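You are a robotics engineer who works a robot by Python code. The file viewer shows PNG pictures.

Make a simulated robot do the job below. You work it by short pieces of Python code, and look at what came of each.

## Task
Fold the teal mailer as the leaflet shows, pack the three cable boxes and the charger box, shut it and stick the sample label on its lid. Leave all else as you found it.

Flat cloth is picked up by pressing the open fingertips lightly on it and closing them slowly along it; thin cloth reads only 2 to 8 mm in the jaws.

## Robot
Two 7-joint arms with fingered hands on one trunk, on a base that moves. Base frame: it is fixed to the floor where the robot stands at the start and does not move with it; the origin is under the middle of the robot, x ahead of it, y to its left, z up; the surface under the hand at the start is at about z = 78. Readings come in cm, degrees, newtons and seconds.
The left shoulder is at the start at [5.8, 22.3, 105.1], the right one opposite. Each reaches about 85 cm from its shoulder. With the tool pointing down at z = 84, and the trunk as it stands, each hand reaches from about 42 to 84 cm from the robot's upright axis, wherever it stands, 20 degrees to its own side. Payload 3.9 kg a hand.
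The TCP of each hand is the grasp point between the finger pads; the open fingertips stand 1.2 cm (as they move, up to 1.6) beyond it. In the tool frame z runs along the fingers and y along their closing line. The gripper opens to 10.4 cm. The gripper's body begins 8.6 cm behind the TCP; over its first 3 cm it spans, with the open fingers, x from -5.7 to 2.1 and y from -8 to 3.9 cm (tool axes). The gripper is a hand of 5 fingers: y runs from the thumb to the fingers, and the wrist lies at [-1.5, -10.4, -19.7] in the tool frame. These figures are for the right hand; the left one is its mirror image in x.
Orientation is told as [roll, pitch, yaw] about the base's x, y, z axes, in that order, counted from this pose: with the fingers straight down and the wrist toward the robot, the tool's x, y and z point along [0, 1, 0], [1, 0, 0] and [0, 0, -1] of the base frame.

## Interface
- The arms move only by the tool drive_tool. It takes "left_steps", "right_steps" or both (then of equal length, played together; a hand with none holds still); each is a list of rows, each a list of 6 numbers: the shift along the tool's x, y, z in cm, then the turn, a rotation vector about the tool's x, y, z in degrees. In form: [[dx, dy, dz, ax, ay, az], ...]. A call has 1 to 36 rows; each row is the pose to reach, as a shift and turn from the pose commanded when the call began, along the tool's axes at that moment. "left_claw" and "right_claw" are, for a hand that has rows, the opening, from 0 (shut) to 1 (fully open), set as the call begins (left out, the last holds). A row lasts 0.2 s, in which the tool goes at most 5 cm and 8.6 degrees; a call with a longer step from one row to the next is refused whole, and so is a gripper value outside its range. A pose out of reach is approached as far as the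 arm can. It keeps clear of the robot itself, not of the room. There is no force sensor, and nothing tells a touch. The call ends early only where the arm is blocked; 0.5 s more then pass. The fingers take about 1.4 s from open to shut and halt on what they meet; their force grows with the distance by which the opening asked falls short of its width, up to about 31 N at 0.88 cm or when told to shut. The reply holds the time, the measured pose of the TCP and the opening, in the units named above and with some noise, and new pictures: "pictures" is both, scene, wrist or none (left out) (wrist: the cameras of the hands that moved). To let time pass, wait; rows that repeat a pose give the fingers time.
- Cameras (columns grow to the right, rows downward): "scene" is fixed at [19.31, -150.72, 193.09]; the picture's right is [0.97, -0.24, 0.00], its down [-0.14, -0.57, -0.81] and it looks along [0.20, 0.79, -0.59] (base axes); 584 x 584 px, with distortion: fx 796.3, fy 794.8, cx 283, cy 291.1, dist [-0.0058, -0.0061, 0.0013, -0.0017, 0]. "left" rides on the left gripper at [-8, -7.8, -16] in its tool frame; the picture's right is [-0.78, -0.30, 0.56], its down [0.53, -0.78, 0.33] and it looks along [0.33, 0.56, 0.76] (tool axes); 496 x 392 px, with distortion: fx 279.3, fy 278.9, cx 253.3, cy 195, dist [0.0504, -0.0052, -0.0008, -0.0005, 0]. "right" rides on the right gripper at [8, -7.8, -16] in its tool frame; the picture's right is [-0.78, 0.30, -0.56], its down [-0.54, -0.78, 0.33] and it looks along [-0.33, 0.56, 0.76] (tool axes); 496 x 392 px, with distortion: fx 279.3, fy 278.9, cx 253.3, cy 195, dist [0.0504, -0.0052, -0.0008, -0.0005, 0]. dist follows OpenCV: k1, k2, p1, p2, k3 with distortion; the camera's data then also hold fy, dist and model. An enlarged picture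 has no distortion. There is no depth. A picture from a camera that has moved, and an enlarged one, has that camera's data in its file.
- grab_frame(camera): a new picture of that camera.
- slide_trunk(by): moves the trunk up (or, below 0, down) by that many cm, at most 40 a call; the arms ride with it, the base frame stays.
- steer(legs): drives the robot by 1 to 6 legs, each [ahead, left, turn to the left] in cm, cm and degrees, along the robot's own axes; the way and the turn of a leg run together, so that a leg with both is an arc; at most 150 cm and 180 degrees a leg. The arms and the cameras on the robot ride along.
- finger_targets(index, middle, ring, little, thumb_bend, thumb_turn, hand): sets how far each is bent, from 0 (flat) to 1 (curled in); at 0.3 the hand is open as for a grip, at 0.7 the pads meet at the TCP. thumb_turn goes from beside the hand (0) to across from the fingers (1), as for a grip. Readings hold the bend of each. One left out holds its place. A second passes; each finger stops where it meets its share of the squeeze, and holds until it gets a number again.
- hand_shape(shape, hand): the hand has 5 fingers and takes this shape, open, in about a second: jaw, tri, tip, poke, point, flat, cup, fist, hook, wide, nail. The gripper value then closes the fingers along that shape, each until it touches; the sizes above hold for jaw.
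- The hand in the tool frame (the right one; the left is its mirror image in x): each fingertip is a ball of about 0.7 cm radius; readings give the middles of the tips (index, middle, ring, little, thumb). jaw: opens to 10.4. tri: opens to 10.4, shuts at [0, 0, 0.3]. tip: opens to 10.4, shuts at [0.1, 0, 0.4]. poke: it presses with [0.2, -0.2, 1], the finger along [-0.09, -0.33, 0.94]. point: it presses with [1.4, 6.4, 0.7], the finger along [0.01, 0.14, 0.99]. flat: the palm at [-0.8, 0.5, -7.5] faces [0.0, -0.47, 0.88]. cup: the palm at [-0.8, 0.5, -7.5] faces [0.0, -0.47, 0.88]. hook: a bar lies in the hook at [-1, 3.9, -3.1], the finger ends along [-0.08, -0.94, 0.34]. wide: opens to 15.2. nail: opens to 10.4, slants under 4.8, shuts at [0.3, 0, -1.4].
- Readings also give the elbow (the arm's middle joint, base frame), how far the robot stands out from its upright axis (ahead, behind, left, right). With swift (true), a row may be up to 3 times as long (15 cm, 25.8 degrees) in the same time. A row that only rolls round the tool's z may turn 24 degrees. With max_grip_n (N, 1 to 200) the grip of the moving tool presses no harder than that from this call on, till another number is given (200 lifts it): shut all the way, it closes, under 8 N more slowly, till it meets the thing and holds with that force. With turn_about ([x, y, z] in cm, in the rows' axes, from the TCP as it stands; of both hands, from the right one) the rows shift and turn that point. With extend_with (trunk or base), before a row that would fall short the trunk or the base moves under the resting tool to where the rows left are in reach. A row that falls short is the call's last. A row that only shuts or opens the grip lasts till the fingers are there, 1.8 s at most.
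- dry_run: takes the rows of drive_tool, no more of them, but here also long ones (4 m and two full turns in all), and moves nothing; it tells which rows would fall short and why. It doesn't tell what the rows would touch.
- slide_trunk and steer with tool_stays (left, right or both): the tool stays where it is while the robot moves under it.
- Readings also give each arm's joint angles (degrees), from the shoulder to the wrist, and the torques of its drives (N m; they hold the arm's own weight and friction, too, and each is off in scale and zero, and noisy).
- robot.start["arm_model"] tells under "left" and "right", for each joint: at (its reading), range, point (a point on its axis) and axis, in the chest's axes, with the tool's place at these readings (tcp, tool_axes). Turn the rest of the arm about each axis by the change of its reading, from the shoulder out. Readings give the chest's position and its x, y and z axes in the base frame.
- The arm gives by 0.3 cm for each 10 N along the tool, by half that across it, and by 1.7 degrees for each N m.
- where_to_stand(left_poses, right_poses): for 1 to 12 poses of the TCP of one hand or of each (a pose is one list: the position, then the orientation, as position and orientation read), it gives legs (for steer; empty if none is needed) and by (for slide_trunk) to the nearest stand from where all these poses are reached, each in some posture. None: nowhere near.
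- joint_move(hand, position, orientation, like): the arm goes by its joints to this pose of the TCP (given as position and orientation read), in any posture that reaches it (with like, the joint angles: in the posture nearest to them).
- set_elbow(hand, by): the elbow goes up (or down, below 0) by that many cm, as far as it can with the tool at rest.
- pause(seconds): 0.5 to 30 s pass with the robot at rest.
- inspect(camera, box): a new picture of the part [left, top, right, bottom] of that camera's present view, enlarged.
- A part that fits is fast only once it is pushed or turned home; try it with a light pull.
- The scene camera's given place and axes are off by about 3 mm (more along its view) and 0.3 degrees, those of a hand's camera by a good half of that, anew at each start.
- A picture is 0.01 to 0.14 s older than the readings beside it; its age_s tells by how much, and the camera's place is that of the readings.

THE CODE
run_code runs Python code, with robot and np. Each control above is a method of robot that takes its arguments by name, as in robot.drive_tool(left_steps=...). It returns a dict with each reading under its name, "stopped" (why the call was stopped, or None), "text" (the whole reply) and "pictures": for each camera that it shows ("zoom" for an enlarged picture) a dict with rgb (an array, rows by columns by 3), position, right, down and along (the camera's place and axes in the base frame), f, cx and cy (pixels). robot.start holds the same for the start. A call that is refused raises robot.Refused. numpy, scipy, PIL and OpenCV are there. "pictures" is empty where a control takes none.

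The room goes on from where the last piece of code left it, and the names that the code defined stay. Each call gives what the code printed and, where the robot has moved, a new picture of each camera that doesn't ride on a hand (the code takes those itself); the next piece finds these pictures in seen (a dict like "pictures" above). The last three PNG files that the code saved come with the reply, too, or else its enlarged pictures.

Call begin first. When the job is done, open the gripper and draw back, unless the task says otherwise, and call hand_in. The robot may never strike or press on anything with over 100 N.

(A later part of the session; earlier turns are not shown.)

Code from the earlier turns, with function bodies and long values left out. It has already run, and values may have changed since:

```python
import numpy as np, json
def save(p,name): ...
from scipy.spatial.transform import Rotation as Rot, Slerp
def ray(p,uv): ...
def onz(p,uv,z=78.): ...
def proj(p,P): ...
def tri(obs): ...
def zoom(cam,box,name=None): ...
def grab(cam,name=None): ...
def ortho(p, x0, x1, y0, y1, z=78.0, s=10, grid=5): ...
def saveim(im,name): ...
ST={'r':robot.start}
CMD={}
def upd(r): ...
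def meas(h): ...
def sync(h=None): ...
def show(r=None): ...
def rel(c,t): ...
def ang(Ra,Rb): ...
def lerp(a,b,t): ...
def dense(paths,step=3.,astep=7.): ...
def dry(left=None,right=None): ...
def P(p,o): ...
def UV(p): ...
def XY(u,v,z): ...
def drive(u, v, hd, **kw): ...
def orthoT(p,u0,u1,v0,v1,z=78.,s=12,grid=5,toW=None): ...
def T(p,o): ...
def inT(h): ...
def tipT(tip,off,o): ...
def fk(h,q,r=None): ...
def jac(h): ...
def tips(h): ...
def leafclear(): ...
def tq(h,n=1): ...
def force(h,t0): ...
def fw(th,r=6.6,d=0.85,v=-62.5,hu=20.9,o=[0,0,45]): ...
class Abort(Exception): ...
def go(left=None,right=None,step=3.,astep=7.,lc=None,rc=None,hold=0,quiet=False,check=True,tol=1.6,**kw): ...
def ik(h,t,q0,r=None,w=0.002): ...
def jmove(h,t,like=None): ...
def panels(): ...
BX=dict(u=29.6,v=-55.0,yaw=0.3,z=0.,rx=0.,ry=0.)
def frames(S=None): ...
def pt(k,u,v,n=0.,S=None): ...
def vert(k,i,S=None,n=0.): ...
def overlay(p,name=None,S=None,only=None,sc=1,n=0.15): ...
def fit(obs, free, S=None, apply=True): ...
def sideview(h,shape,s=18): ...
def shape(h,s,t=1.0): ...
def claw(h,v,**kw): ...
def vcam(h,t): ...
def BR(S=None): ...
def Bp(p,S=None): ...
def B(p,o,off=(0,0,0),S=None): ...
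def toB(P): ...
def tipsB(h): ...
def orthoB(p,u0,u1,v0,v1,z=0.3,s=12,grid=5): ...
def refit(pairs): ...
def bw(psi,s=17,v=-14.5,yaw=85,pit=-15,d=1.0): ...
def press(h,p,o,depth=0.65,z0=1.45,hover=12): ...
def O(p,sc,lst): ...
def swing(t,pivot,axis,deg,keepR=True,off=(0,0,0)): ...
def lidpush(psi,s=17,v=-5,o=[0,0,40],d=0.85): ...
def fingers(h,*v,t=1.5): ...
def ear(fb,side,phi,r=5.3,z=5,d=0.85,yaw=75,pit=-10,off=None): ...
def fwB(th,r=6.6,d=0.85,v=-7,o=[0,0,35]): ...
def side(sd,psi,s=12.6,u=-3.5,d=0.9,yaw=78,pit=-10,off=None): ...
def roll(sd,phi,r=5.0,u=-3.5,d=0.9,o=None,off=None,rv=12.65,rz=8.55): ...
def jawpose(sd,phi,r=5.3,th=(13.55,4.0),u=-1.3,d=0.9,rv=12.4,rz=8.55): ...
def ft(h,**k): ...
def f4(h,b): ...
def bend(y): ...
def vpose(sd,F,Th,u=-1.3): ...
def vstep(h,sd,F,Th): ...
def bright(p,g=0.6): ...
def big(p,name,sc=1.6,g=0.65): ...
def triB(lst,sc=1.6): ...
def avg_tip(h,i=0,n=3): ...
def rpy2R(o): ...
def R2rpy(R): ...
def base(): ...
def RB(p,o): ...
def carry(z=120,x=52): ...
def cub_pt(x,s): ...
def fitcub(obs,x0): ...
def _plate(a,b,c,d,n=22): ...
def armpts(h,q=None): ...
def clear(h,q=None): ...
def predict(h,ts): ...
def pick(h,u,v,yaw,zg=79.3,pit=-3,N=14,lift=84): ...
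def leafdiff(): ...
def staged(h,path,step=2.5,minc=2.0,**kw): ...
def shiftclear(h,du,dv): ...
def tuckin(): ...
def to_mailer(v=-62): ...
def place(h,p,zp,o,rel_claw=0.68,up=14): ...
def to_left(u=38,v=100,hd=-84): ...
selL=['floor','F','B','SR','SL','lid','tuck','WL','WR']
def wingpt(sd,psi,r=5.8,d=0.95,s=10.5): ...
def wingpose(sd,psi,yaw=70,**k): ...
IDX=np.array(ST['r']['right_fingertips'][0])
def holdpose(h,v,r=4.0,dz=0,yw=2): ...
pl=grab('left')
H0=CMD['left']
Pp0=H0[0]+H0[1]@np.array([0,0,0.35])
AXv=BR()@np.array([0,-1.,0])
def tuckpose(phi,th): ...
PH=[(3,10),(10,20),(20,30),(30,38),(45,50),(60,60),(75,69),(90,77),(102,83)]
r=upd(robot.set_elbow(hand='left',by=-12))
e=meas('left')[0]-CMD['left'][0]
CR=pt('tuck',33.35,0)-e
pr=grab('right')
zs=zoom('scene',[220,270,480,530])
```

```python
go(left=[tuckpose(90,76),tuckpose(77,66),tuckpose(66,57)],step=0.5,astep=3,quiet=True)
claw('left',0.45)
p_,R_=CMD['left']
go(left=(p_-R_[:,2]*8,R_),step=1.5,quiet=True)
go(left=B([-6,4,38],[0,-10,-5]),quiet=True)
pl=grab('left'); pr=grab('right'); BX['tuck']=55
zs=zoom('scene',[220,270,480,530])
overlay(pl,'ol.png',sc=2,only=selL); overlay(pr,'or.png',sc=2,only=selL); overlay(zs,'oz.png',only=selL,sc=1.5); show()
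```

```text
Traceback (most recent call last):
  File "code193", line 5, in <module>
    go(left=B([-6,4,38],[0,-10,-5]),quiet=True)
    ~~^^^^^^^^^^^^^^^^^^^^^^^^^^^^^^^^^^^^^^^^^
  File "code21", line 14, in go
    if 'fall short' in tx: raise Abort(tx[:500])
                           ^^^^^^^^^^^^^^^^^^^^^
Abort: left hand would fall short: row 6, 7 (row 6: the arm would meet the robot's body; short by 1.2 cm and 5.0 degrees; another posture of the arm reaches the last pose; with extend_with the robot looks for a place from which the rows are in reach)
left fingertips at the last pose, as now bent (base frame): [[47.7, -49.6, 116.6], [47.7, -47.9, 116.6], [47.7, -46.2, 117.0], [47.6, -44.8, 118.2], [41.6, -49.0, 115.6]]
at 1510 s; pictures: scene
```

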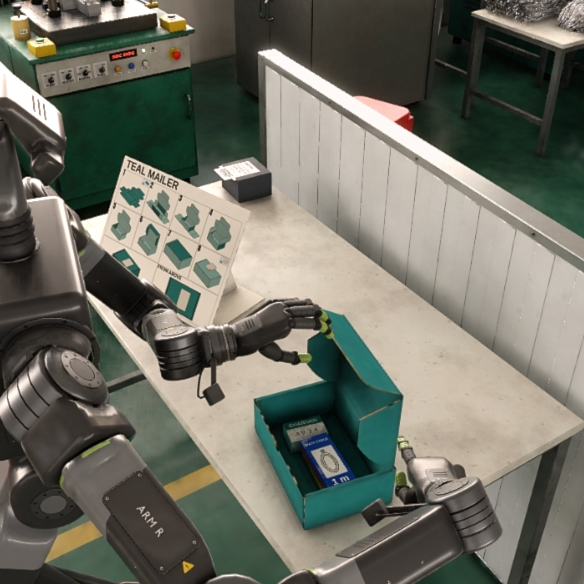

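```python
drive(-16,-60,14,tool_stays='both'); sync()
r=upd(robot.slide_trunk(by=-9,tool_stays='both')); sync(); print(r['stopped'],r['stands out']); show()
t=B([-3,5,38],[0,-10,-8]); print(dry(left=t)[:300])
go(left=t,quiet=True)
pl=grab('left'); pr=grab('right'); BX['tuck']=55
zs=zoom('scene',[220,270,480,530])
overlay(pl,'ol.png',sc=2,only=selL); overlay(pr,'or.png',sc=2,only=selL); overlay(zs,'oz.png',only=selL,sc=1.5); show(); print(clear('left'))
```

```text
base UV [-16.1  -59.77] 14.2 None [52.2, 29.8, 36.9, 59.0]
None [52.1, 36.4, 35.2, 59.8]
t 1516.2 stopped None base [3.16, -61.82, 14.2] trunk [-30.3, 8.8]
  left [49.29, -54.61, 109.61] [7.6, -55.7, -3.8] op 4.51 jaw elb [20.77, -28.51, 96.77] q [46.5, 12.9, -64.8, 126.9, -31.2, -81.8, 53.2]
  right [56.16, -83.21, 100.29] [0.1, -12.3, 77.7] op 4.9 fingers elb [27.48, -110.14, 112.59] q [50.9, 70.8, -41.0, 92.4, 115.7, -67.9, -52.8]
every row is in reach
left fingertips at the last pose, as now bent (base frame): [[50.6, -48.4, 116.4], [50.6, -46.7, 116.4], [50.7, -45.0, 116.8], [50.8, -43.6, 118.0], [44.6, -47.6, 115.4]]
t 1518.7 stopped None base [3.16, -61.82, 14.2] trunk [-30.3, 8.8]
  left [47.59, -47.75, 116.26] [-0.1, -9.8, -2.2] op 4.56 jaw elb [28.16, -25.53, 111.72] q [76.4, 14.0, -40.9, 113.2, 42.3, -113.1, 46.4]
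  right [56.18, -83.09, 100.13] [0.2, -12.3, 77.7] op 4.9 fingers elb [27.58, -110.24, 112.1] q [51.3, 70.9, -40.9, 92.5, 115.7, -68.2, -52.5]
{'leaf': 26.6, 'wall': 44.8, 'disp': 76.0}
at 1519 s; pictures: scene, ol.png, or.png, oz.png
```

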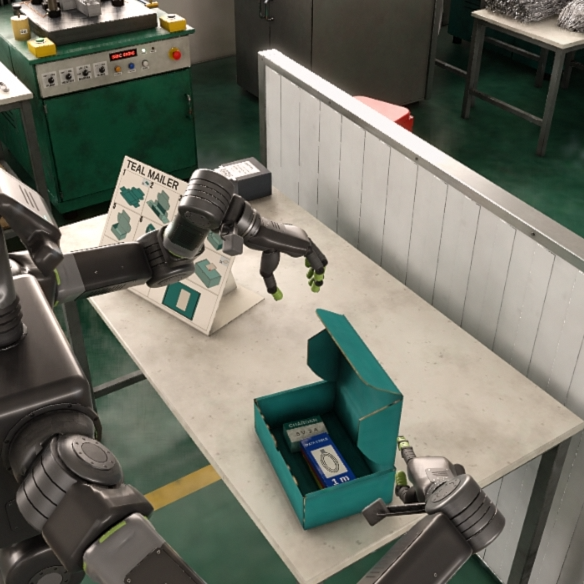

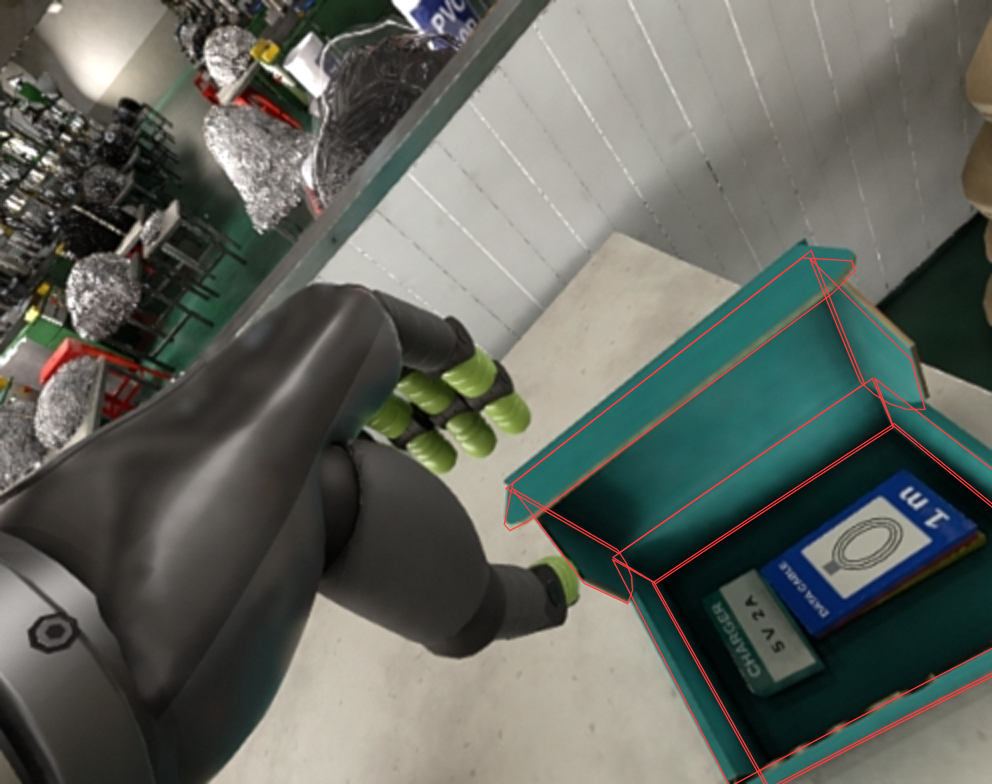

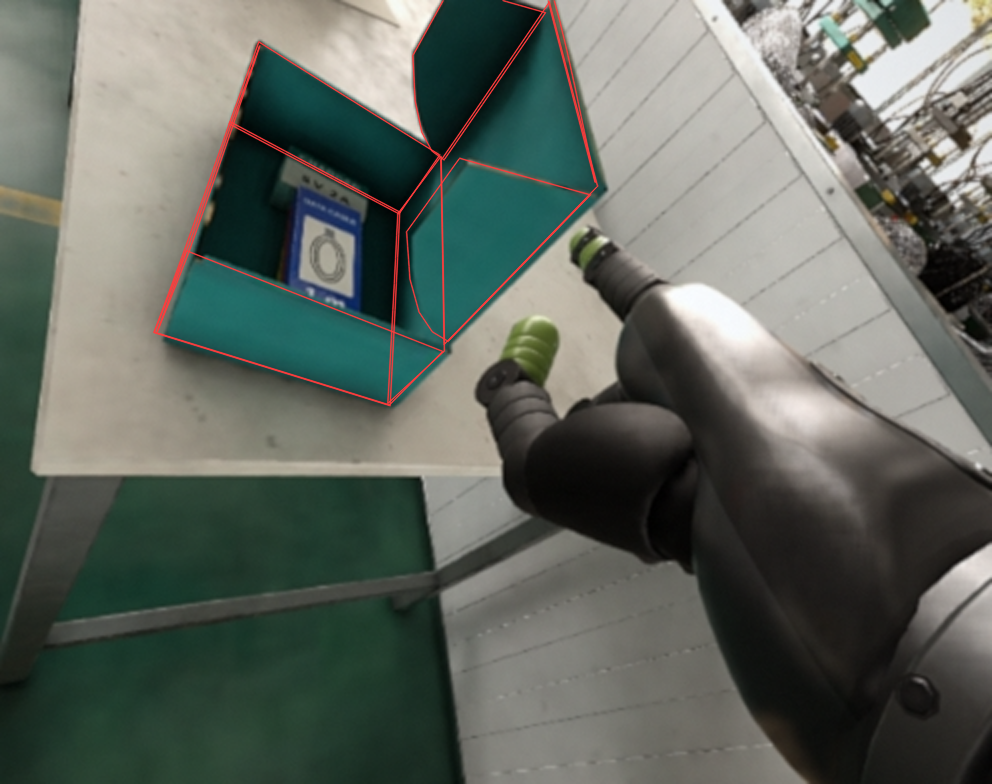

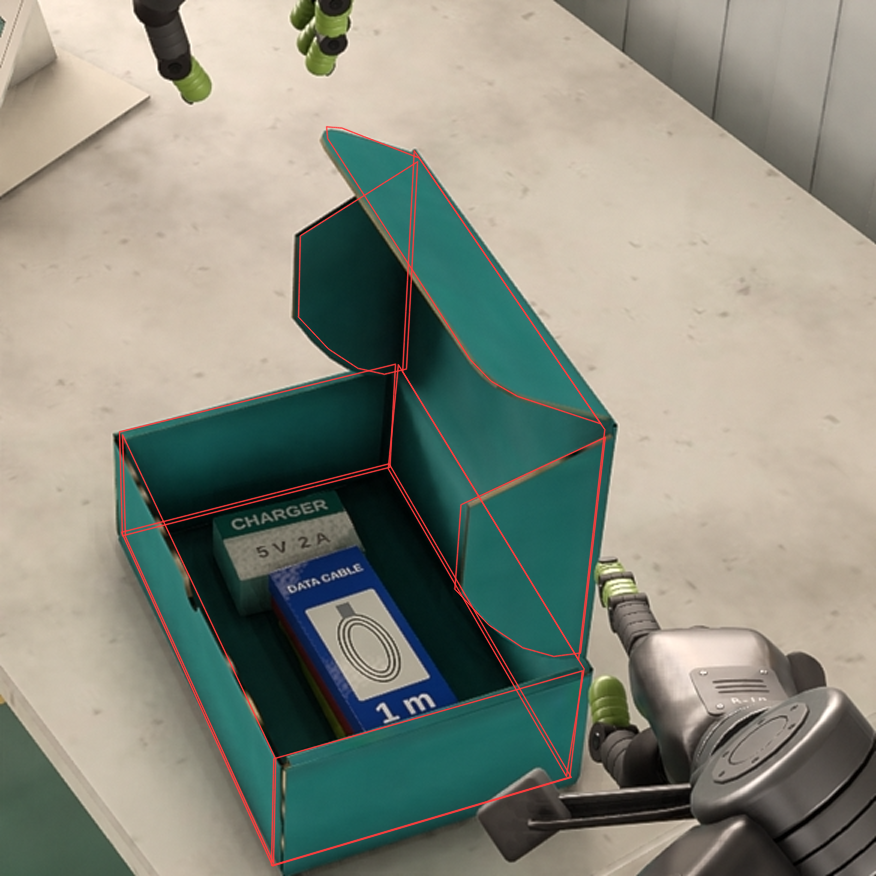

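```python
fit(O(zs,1.5,[((115,434),'SL',1),((286,761),'SR',1),((284,873),'SR',0),((590,672),'SR',2),((616,425),'lid',1),((414,151),'lid',2),((500,388),'tuck',2),((474,364),'tuck',3),((469,503),'WR',5),((295,236),'WL',5),((292,317),'WL',4)])+O(pr,2,[((194,257),'SR',1),((165,340),'SR',0),((396,405),'SR',3),((451,349),'SR',2),((260,40),'SL',1),((606,189),'lid',1),((468,158),'WR',5)])+O(pl,2,[((804,241),'lid',1),((505,483),'lid',2),((915,346),'WR',5),((929,397),'WR',4)]),['u','v','yaw','lid','tuck','WL','WR'])
HN=toB(pt('lid',16.95,0)); print('hinge',HN)
def geo(lam,phi,r=5.5,d=0.88,L=8.0,gap=0.0):
    la=np.radians(lam); al=np.radians(lam+phi); l=np.array([-np.sin(la),np.cos(la)]); nl=np.array([np.cos(la),np.sin(la)])
    C=HN[[0,2]]+16.4*l; t=np.array([-np.sin(al),np.cos(al)]); nt=np.array([np.cos(al),np.sin(al)])
    Th=C+r*t+d*nt; dn=d+gap-(Th-C)@nl; Fg=Th+dn*nl-np.sqrt(max(L*L-dn*dn,0))*l
    return C,Th,Fg,C+7.7*t
def cpose(lam,phi,v=-3.5,pmax=15,**k):
    C,Th,Fg,tip=geo(lam,phi,**k); dv=Fg-Th; pit=min(pmax,-np.degrees(np.arctan2(dv[1],dv[0])))
    return B([Th[0],v,Th[1]],[0,pit,0],(0,-k.get('L',8.0)/2,0.3))
SCH=[(-1,50),(0,55),(10,58),(20,62),(30,68),(40,78),(46,88),(52,98),(57,105),(62,106),(66,105)]
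for a in SCH:
    C,Th,Fg,tip=geo(*a); print(a,'C',C.round(1),'Th',Th.round(1),'Fg',Fg.round(1),'tip',tip.round(1),R2rpy(BR().T@cpose(*a)[1]).round(0))
print(dry(left=[cpose(*a) for a in SCH]))
bs=lambda u,z=4.5,v=-5: B([u,v,z],[0,0,100],IDX)
print(dry(right=[B([14,-16,12],[0,0,90],IDX),bs(12),bs(9.7)])); predict('right',[B([14,-16,12],[0,0,90],IDX),bs(9.7)])
```

```text
{'u': 32.5, 'v': -65.91, 'yaw': -11.15, 'lid': 1.94, 'tuck': 58.3, 'WL': 94.16, 'WR': 91.24} res cm [ 0.29  0.13 -0.04  0.03 -0.07 -0.26  0.03 -0.22 -0.08  0.07 -0.01 -0.04 -0.12 -0.09  0.07  0.06  0.26  0.27  0.17 -0.16  0.22 -0.15 -0.02  0.1  -0.34 -0.1
 -0.16  0.1  -0.24  0.31 -0.36  0.33 -0.14  0.08 -0.04  0.58  0.01  0.32  0.03  0.34 -0.19  0.08 -0.24  0.08]
hinge [8.84 0.   8.54]
(-1, 50) C [ 9.1 24.9] Th [ 5.6 29.2] Fg [10.  22.5] tip [ 3.3 30. ] [-0. 15. -0.]
(0, 55) C [ 8.8 24.9] Th [ 4.8 28.8] Fg [ 9.7 22.5] tip [ 2.5 29.4] [-0. 15. -0.]
(10, 58) C [ 6.  24.7] Th [ 1.2 27.6] Fg [ 7.3 22.4] tip [-1.1 27.6] [-0. 15. -0.]
(20, 62) C [ 3.2 24. ] Th [-2.1 25.6] Fg [ 5.  21.8] tip [-4.4 25. ] [-0. 15. -0.]
(30, 68) C [ 0.6 22.7] Th [-4.9 22.9] Fg [ 2.8 20.8] tip [-7.  21.7] [-0. 15. -0.]
(40, 78) C [-1.7 21.1] Th [-7.  19.3] Fg [ 1.  19.2] tip [-8.5 17.5] [-0.  1. -0.]
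(46, 88) C [-3.  19.9] Th [-7.5 16.7] Fg [ 0.4 17.9] tip [-8.5 14.6] [ 0. -8.  0.]
(52, 98) C [-4.1 18.6] Th [-7.6 14.3] Fg [ 0.1 16.5] tip [-7.9 12. ] [  0. -16.  -0.]
(57, 105) C [-4.9 17.5] Th [-7.4 12.5] Fg [ 0.1 15.3] tip [-7.3 10.2] [  0. -20.  -0.]
(62, 106) C [-5.6 16.2] Th [-7.6 11. ] Fg [-0.4 14.5] tip [-7.2  8.7] [  0. -25.  -0.]
(66, 105) C [-6.1 15.2] Th [-7.9  9.9] Fg [-0.9 13.8] tip [-7.3  7.6] [  0. -29.  -0.]
every row is in reach
left fingertips at the last pose, as now bent (base frame): [[50.0, -56.8, 91.5], [49.8, -55.2, 91.5], [49.5, -53.5, 91.9], [48.9, -52.1, 93.1], [44.6, -56.9, 88.6]]
right hand would fall short: row 2 (row 2: the arm is stretched; short by 9.7 cm and 7.0 degrees; another posture of the arm reaches the last pose; with extend_with the robot looks for a place from which the rows are in reach)
right fingertips at the last pose, as now bent (base frame): [[61.3, -56.2, 82.8], [66.5, -65.7, 85.9], [68.1, -65.5, 86.4], [69.2, -65.2, 86.8], [62.1, -62.5, 83.6]]
  pred right [ 76.  23. -57.  16.  97. -86. -96.] err 0.01 {'leaf': 69.7, 'wall': 34.8, 'disp': 117.3} elb [ 13.17 -95.86 111.58]
  pred right [  71.   11.  -58.   13.   97.  -80. -101.] err 0.00 {'leaf': 57.1, 'wall': 34.8, 'disp': 105.6} elb [ 14.45 -89.04 108.15]
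at 1519 s; pictures: scene
```

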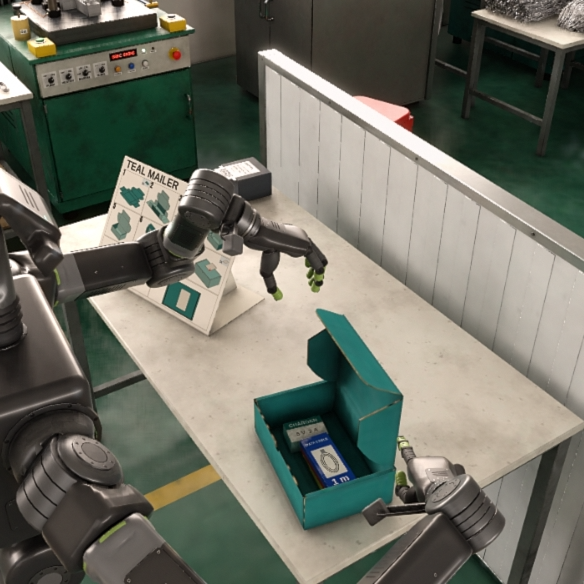

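```python
drive(-12,-62,19,tool_stays='both'); sync(); show()
fingers('right',0,1,1,1,1,0.9,t=1); IDX=np.array(ST['r']['right_fingertips'][0])
bs=lambda u,z=4.5,v=-5: B([u,v,z],[0,0,96],IDX)
print(dry(left=[cpose(*a) for a in SCH]))
pb=[B([12,-19,14],[0,0,85],IDX),B([11.5,-12,7],[0,0,94],IDX),bs(11),bs(9.7)]
print(dry(right=pb)); predict('right',pb)
```

```text
base UV [-12.22 -61.66] 18.7 None [48.9, 36.5, 35.1, 61.2]
t 1521.4 stopped None base [7.43, -62.42, 18.7] trunk [-30.5, 8.6]
  left [47.47, -47.64, 116.39] [0.0, -9.8, -2.3] op 4.56 jaw elb [29.85, -25.19, 111.8] q [76.0, 12.8, -41.0, 119.3, 45.8, -115.5, 48.9]
  right [55.96, -82.93, 100.23] [0.3, -12.3, 77.7] op 4.9 fingers elb [28.89, -113.83, 119.05] q [38.6, 90.2, -40.3, 107.5, 128.3, -53.1, -55.9]
[[1.22, 9.9, -2.67], [-1.0, -0.71, -5.78], [-2.41, -0.99, -6.27], [-3.76, -1.05, -6.79], [1.53, 3.64, -3.36]]
every row is in reach
left fingertips at the last pose, as now bent (base frame): [[50.1, -56.9, 91.3], [49.9, -55.2, 91.3], [49.6, -53.5, 91.7], [49.0, -52.2, 92.8], [44.7, -57.0, 88.4]]
every row is in reach
right fingertips at the last pose, as now bent (base frame): [[61.7, -56.6, 82.7], [66.2, -66.4, 85.8], [67.7, -66.4, 86.3], [68.9, -66.1, 86.7], [62.8, -62.8, 83.4]]
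  pred right [ 57.  55. -51.  71. 103. -77. -68.] err 0.00 {'leaf': 72.5, 'wall': 38.2, 'disp': 120.9} elb [   7.41 -110.27  108.67]
  pred right [ 57.  42. -55.  59.  99. -75. -78.] err 0.00 {'leaf': 64.9, 'wall': 35.8, 'disp': 113.2} elb [  11.82 -104.76  105.4 ]
  pred right [ 57.  33. -58.  56.  96. -71. -76.] err 0.00 {'leaf': 57.9, 'wall': 34.6, 'disp': 106.1} elb [  14.11 -100.7   103.96]
  pred right [ 56.  35. -58.  61.  96. -70. -73.] err 0.00 {'leaf': 57.5, 'wall': 35.8, 'disp': 106.2} elb [  13.16 -101.79  103.67]
at 1524 s; pictures: scene
```

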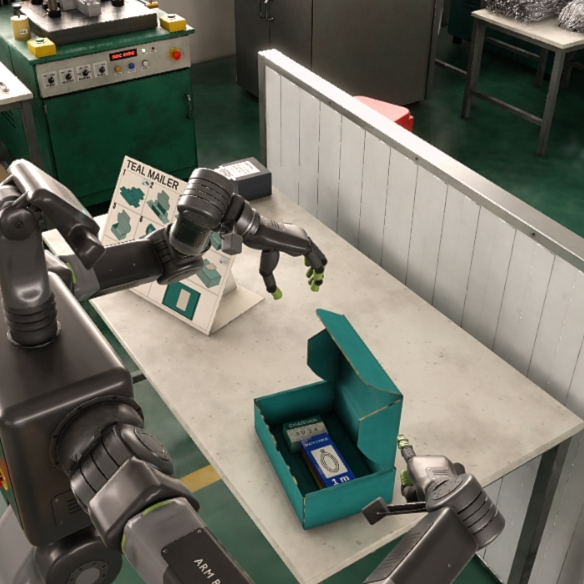

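```python
t=cpose(0,48)
go(left=(t[0]+np.array([0,0,5]),t[1]),lc=0.635,quiet=True); print(ST['r']['left_fingertips'],ST['r']['left_joint angles'])
go(left=t,step=1,quiet=True)
go(left=[cpose(*a) for a in [(0,57),(10,60),(20,64),(27,67)]],step=0.7,astep=3,quiet=True)
print(tipsB('left')[[0,1,4]],ST['r']['left_joint angles'])
def look(lam,phi,box=[220,300,460,540]):
    global pl,pr,zs
    BX['lid']=lam+90-BX['B']; BX['tuck']=phi
    pl=grab('left'); pr=grab('right'); zs=zoom('scene',box)
    overlay(pl,'ol.png',sc=2,only=selL); overlay(pr,'or.png',sc=2,only=selL); overlay(zs,'oz.png',only=selL,sc=1.5)
look(27,67)
```

```text
[[-0.61, 3.98, 0.38], [1.09, 4.04, 0.37], [2.84, 4.1, -0.01], [4.25, 4.33, -1.24], [0.01, -4.1, 0.34]] [99.9, -4.6, -72.8, 58.3, 71.3, -94.0, 48.5]
[[ 3.55 -4.01 21.54]
 [ 3.61 -2.31 21.53]
 [-4.24 -3.41 23.68]] [95.0, 7.7, -87.6, 92.5, 72.5, -86.0, 73.3]
at 1531 s; pictures: scene, ol.png, or.png, oz.png
```

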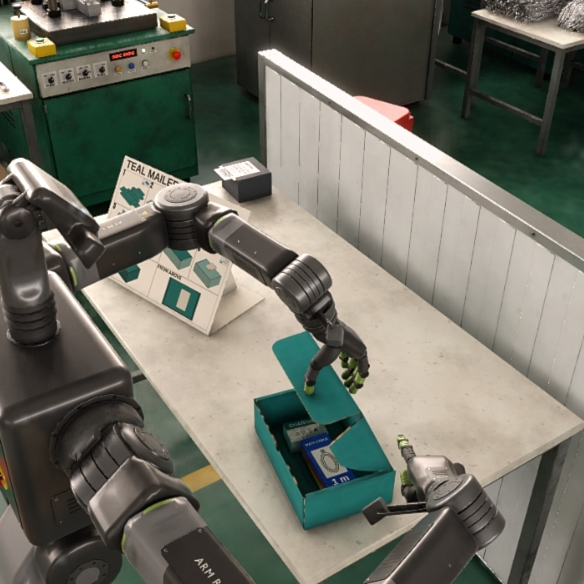

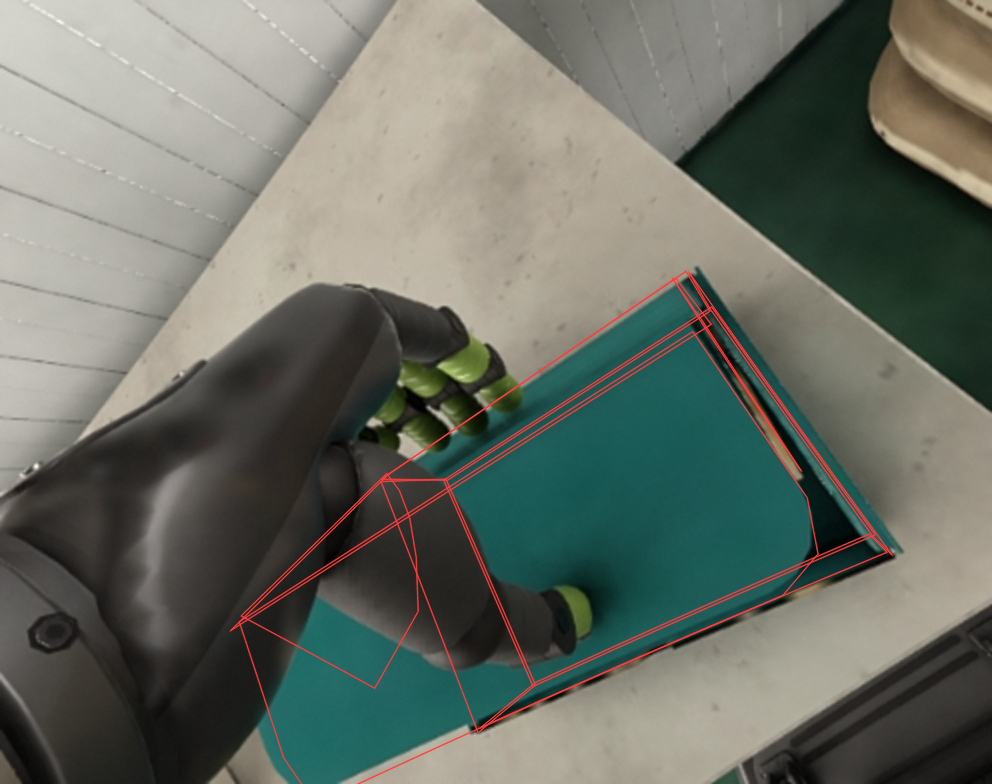

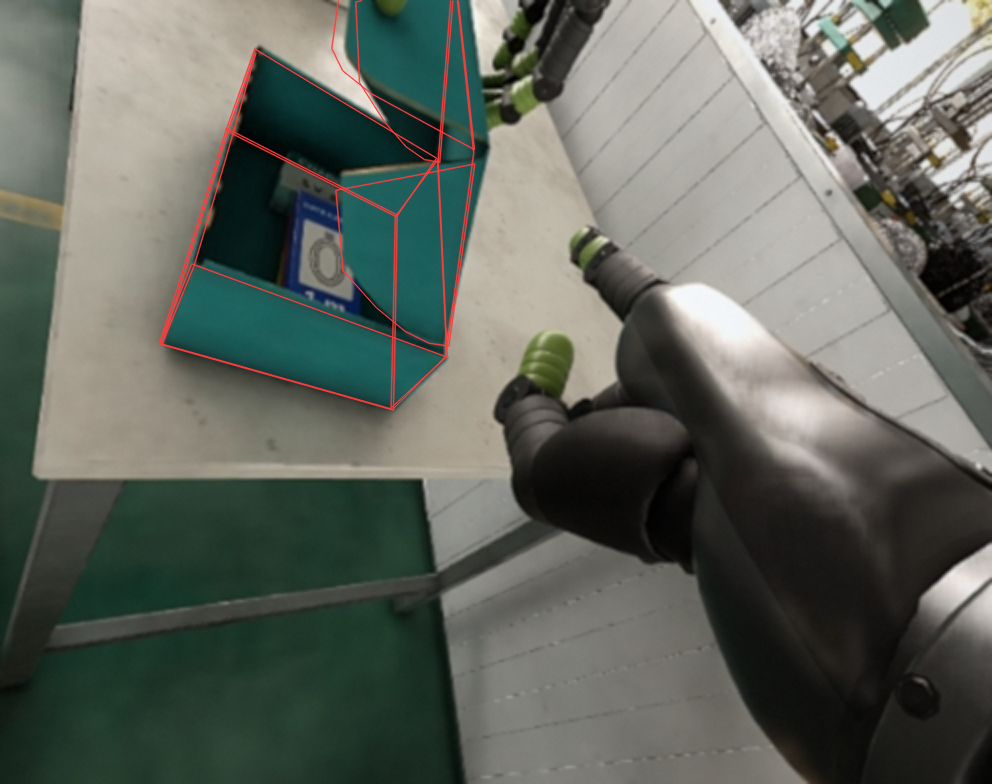

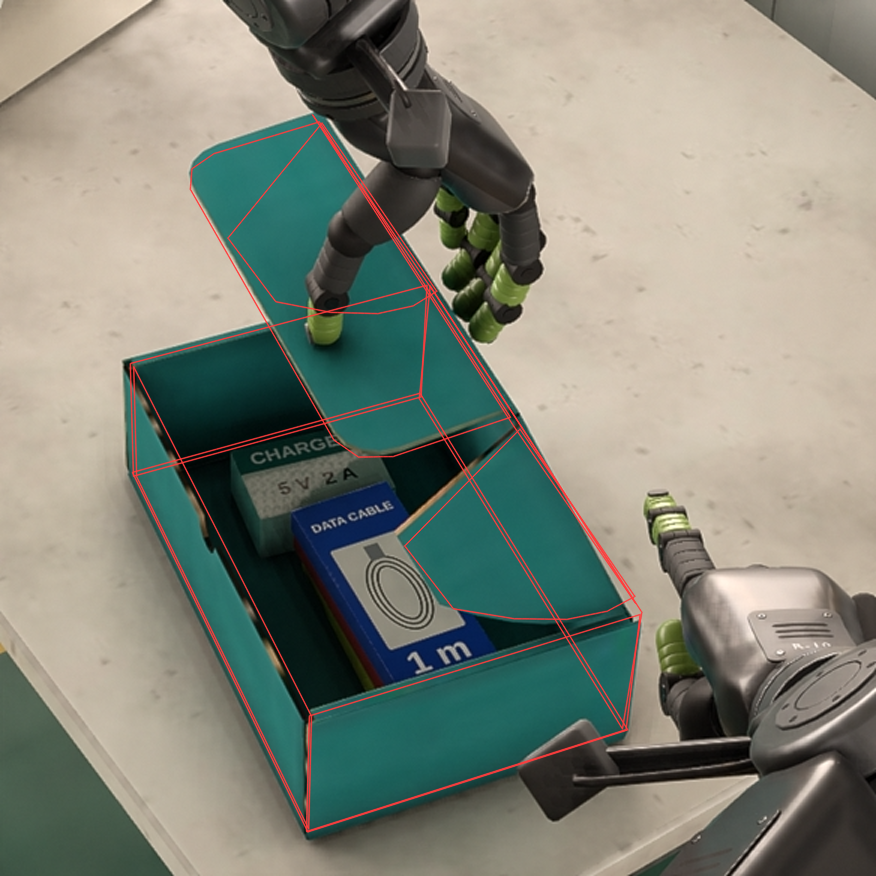

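```python
go(left=[cpose(*a) for a in [(33,71),(39,77),(43,83)]],step=0.7,astep=3,quiet=True)
print(tipsB('left')[[0,1,4]],ST['r']['left_joint angles'])
BX['B']=91
look(43,83)
```

```text
[[ 0.48 -4.08 18.61]
 [ 0.41 -2.46 18.77]
 [-7.59 -3.47 18.07]] [92.4, 10.8, -97.3, 114.3, 46.5, -85.6, 95.8]
at 1533 s; pictures: scene, ol.png, or.png, oz.png
```

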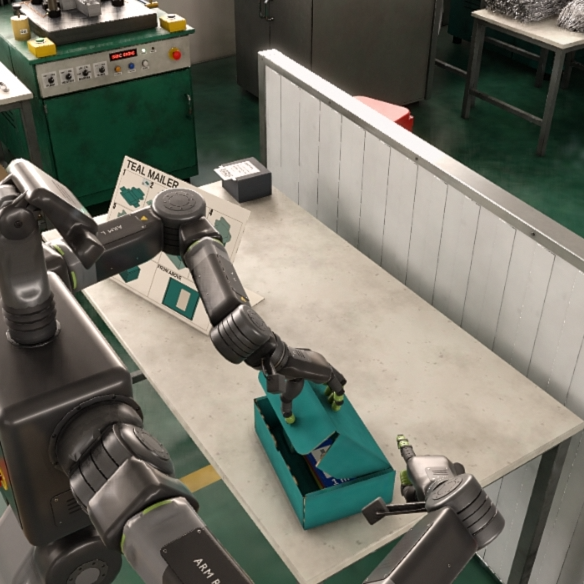

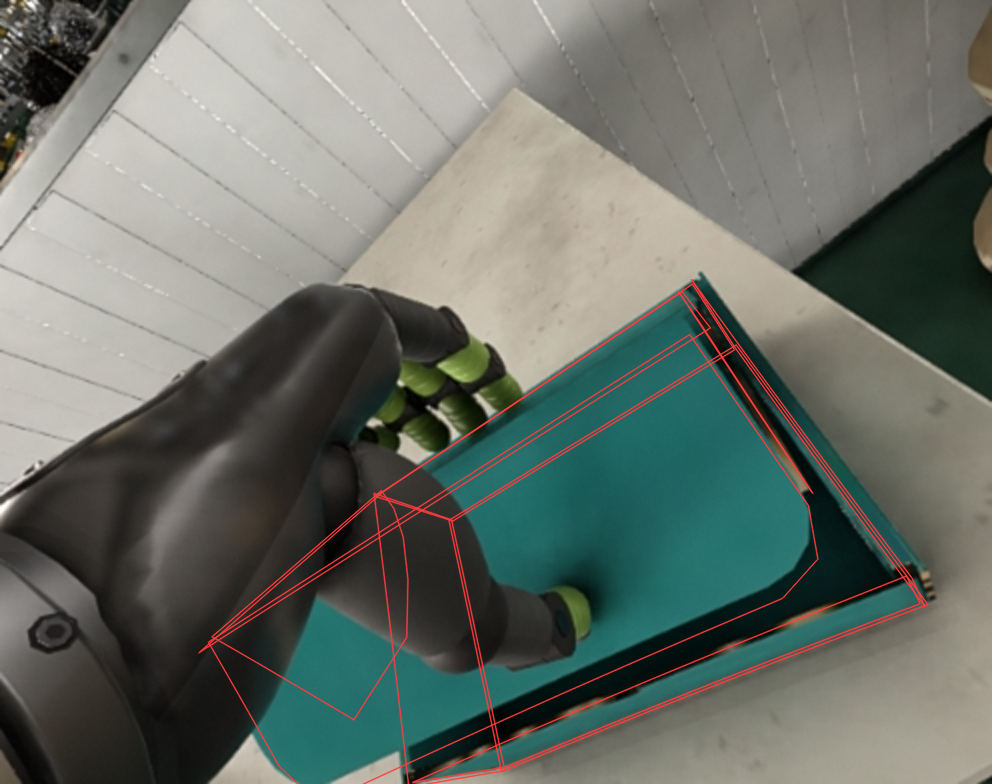

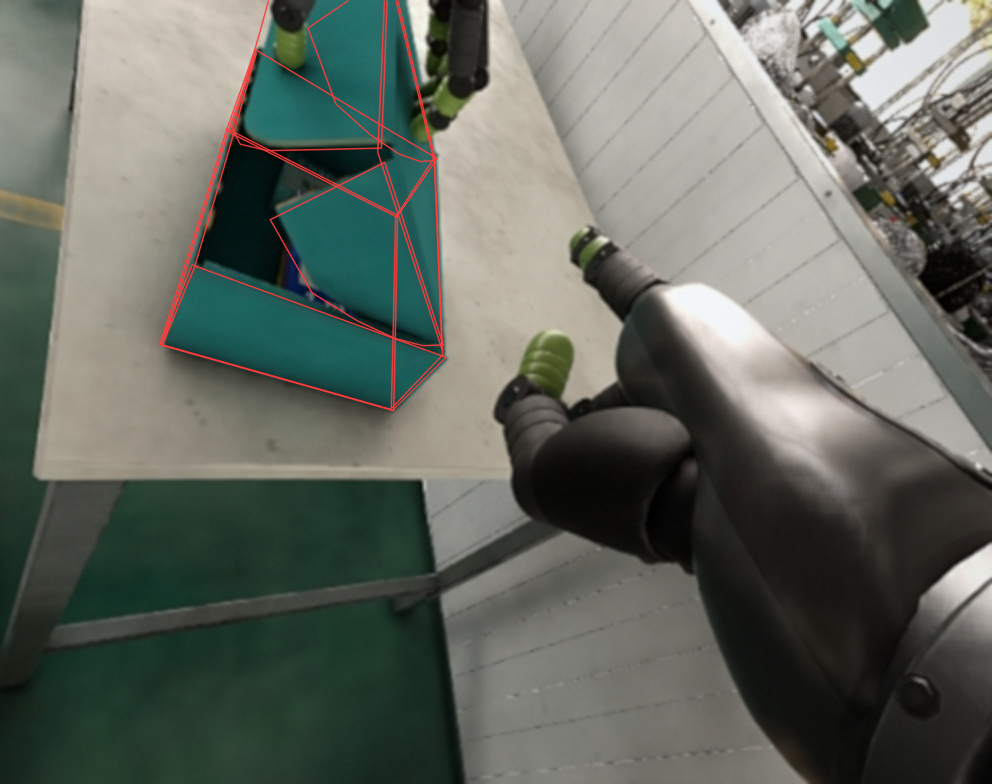

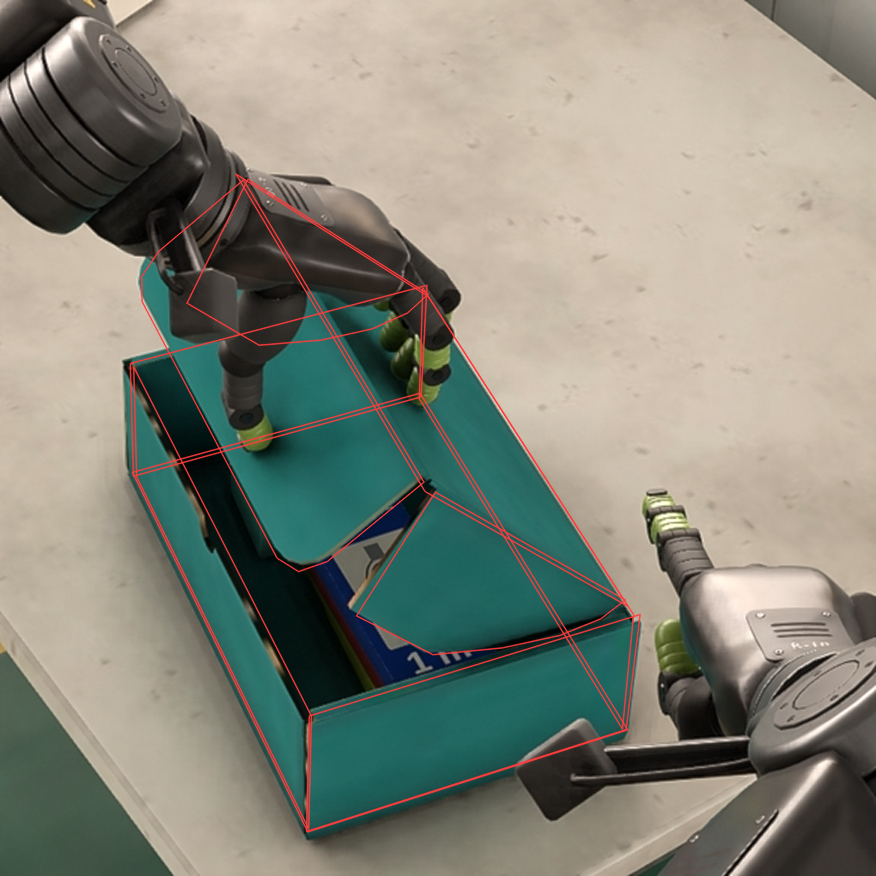

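```python
fit(O(zs,1.5,[((432,480),'lid',1),((303,566),'tuck',2),((280,556),'tuck',3),((350,608),'WR',5),((625,601),'lid',0)])+O(pr,2,[((393,150),'lid',1),((273,208),'WR',5),((247,133),'tuck',2)])+O(pl,2,[((807,492),'WR',5),((803,553),'tuck',2),((768,588),'tuck',3)]),['B','lid','tuck','WR'])
print('lam',BX['lid']+BX['B']-90,toB(pt('lid',16.95,0)),toB(pt('tuck',33.35,0)),toB(pt('tuck',41.05,0)),toB(pt('F',-16.75,0)))
zw=zoom('scene',[330,440,410,520],'zw.png')
go(right=pb[:3],step=2,quiet=True); print(tipsB('right'))
pr=grab('right'); overlay(pr,'or.png',sc=2,only=selL); zs=zoom('scene',[220,300,460,540],'zs.png')
```

```text
{'B': 92.6, 'lid': 37.95, 'tuck': 84.21, 'WR': 92.27} res cm [-0.06  0.09 -0.03 -0.23  0.02 -0.4   0.23 -0.16 -0.1   0.31 -0.37 -0.14  0.02  0.13  0.02  0.23 -0.07 -0.06  0.19 -0.16  0.17  0.01]
lam 40.549431619717666 [ 8.17 -0.    8.54] [-2.49 -0.   21.  ] [-8.82 -0.   16.61] [-8.55 -0.    8.35]
[[ 11.17  -4.95   4.68]
 [ 14.53 -15.26   7.77]
 [ 15.97 -15.39   8.26]
 [ 17.32 -15.3    8.77]
 [ 11.54 -11.21   5.37]]
at 1538 s; pictures: scene, zw.png, or.png, zs.png
```

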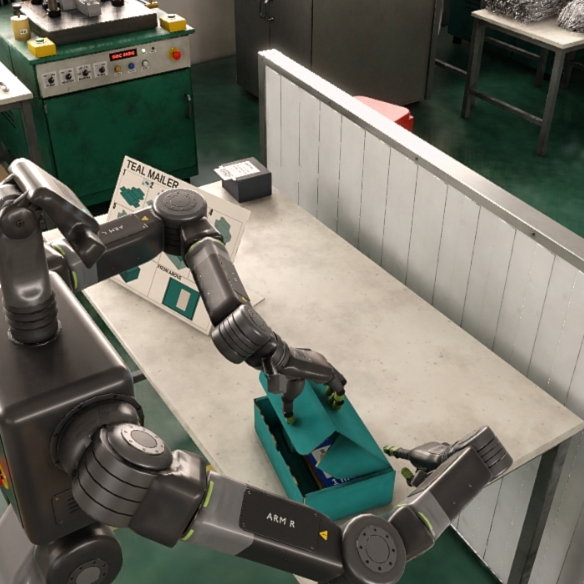

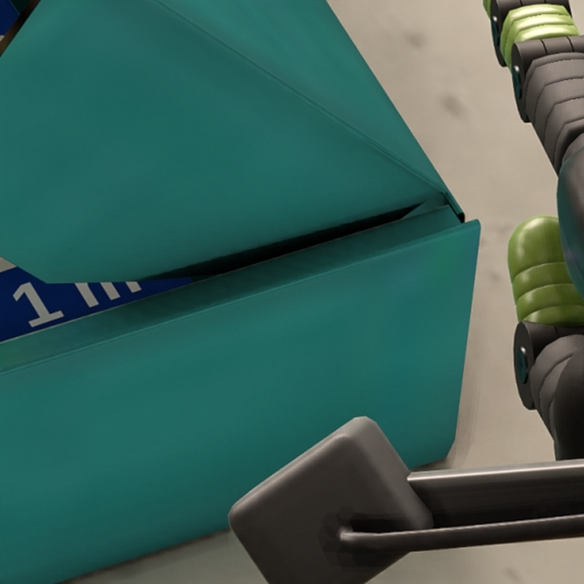

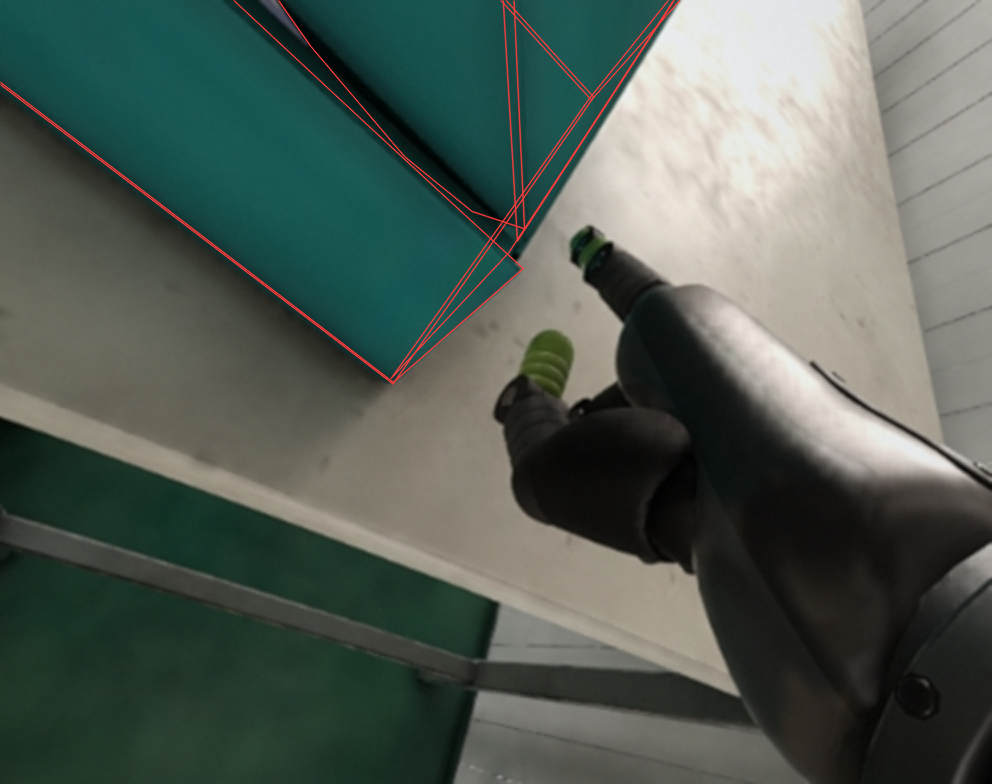

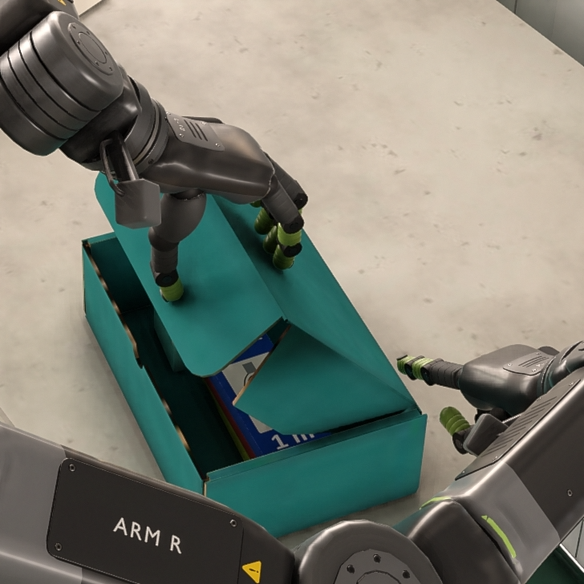

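```python
go(right=bs(9.35),step=0.7,quiet=True); print(tipsB('right')[0])
r=upd(robot.set_elbow(hand='left',by=-10)); print(r['left_joint angles'],clear('left'))
HN=toB(pt('lid',16.95,0))
KW=dict(r=5.8,d=0.6,gap=0.35)
eo=np.mean([tipsB('left')[4] for _ in range(1)],0)-toB(CMD['left'][0]+CMD['left'][1]@np.array([0,-4,0.3])); print('offset',eo)
def cp(lam,phi,**k):
    t=cpose(lam,phi,**{**KW,**k}); return (t[0]-BR()@np.array([eo[0],0,eo[2]]),t[1])
print(toB(cp(40.5,84)[0]),toB(CMD['left'][0]),R2rpy(BR().T@cp(40.5,84)[1]),R2rpy(BR().T@CMD['left'][1]))
S2=[(44,90),(47,95),(50,99)]
print(dry(left=[cp(*a) for a in S2+[(55,105),(60,108),(66,107)]])[:200])
go(left=[cp(*a) for a in S2],step=0.5,astep=2.5,quiet=True); print(tipsB('left')[[0,1,4]],ST['r']['left_joint angles'])
look(50,99)
```

```text
[ 9.38 -5.04  4.44]
[73.4, 10.0, -79.6, 114.2, 34.4, -99.3, 80.3] {'leaf': 25.5, 'wall': 48.1, 'disp': 76.1}
offset [-0.18  0.11 -0.17]
[-3.49 -3.5  19.17] [-3.34 -3.5  18.61] [ 0.  -6.8  0. ] [ 0.   -4.17 -0.  ]
every row is in reach
left fingertips at the last pose, as now bent (base frame): [[50.7, -56.8, 91.9], [50.6, -55.1, 92.0], [50.2, -53.5, 92.3], [49.5, -52.0, 93.4], [43.8, -57.1, 87.7]]
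[[-0.14 -4.13 16.92]
 [-0.08 -2.46 16.92]
 [-7.86 -3.52 14.53]] [69.8, 11.6, -89.9, 120.7, 14.2, -98.7, 87.5]
at 1542 s; pictures: scene, ol.png, or.png, oz.png
```

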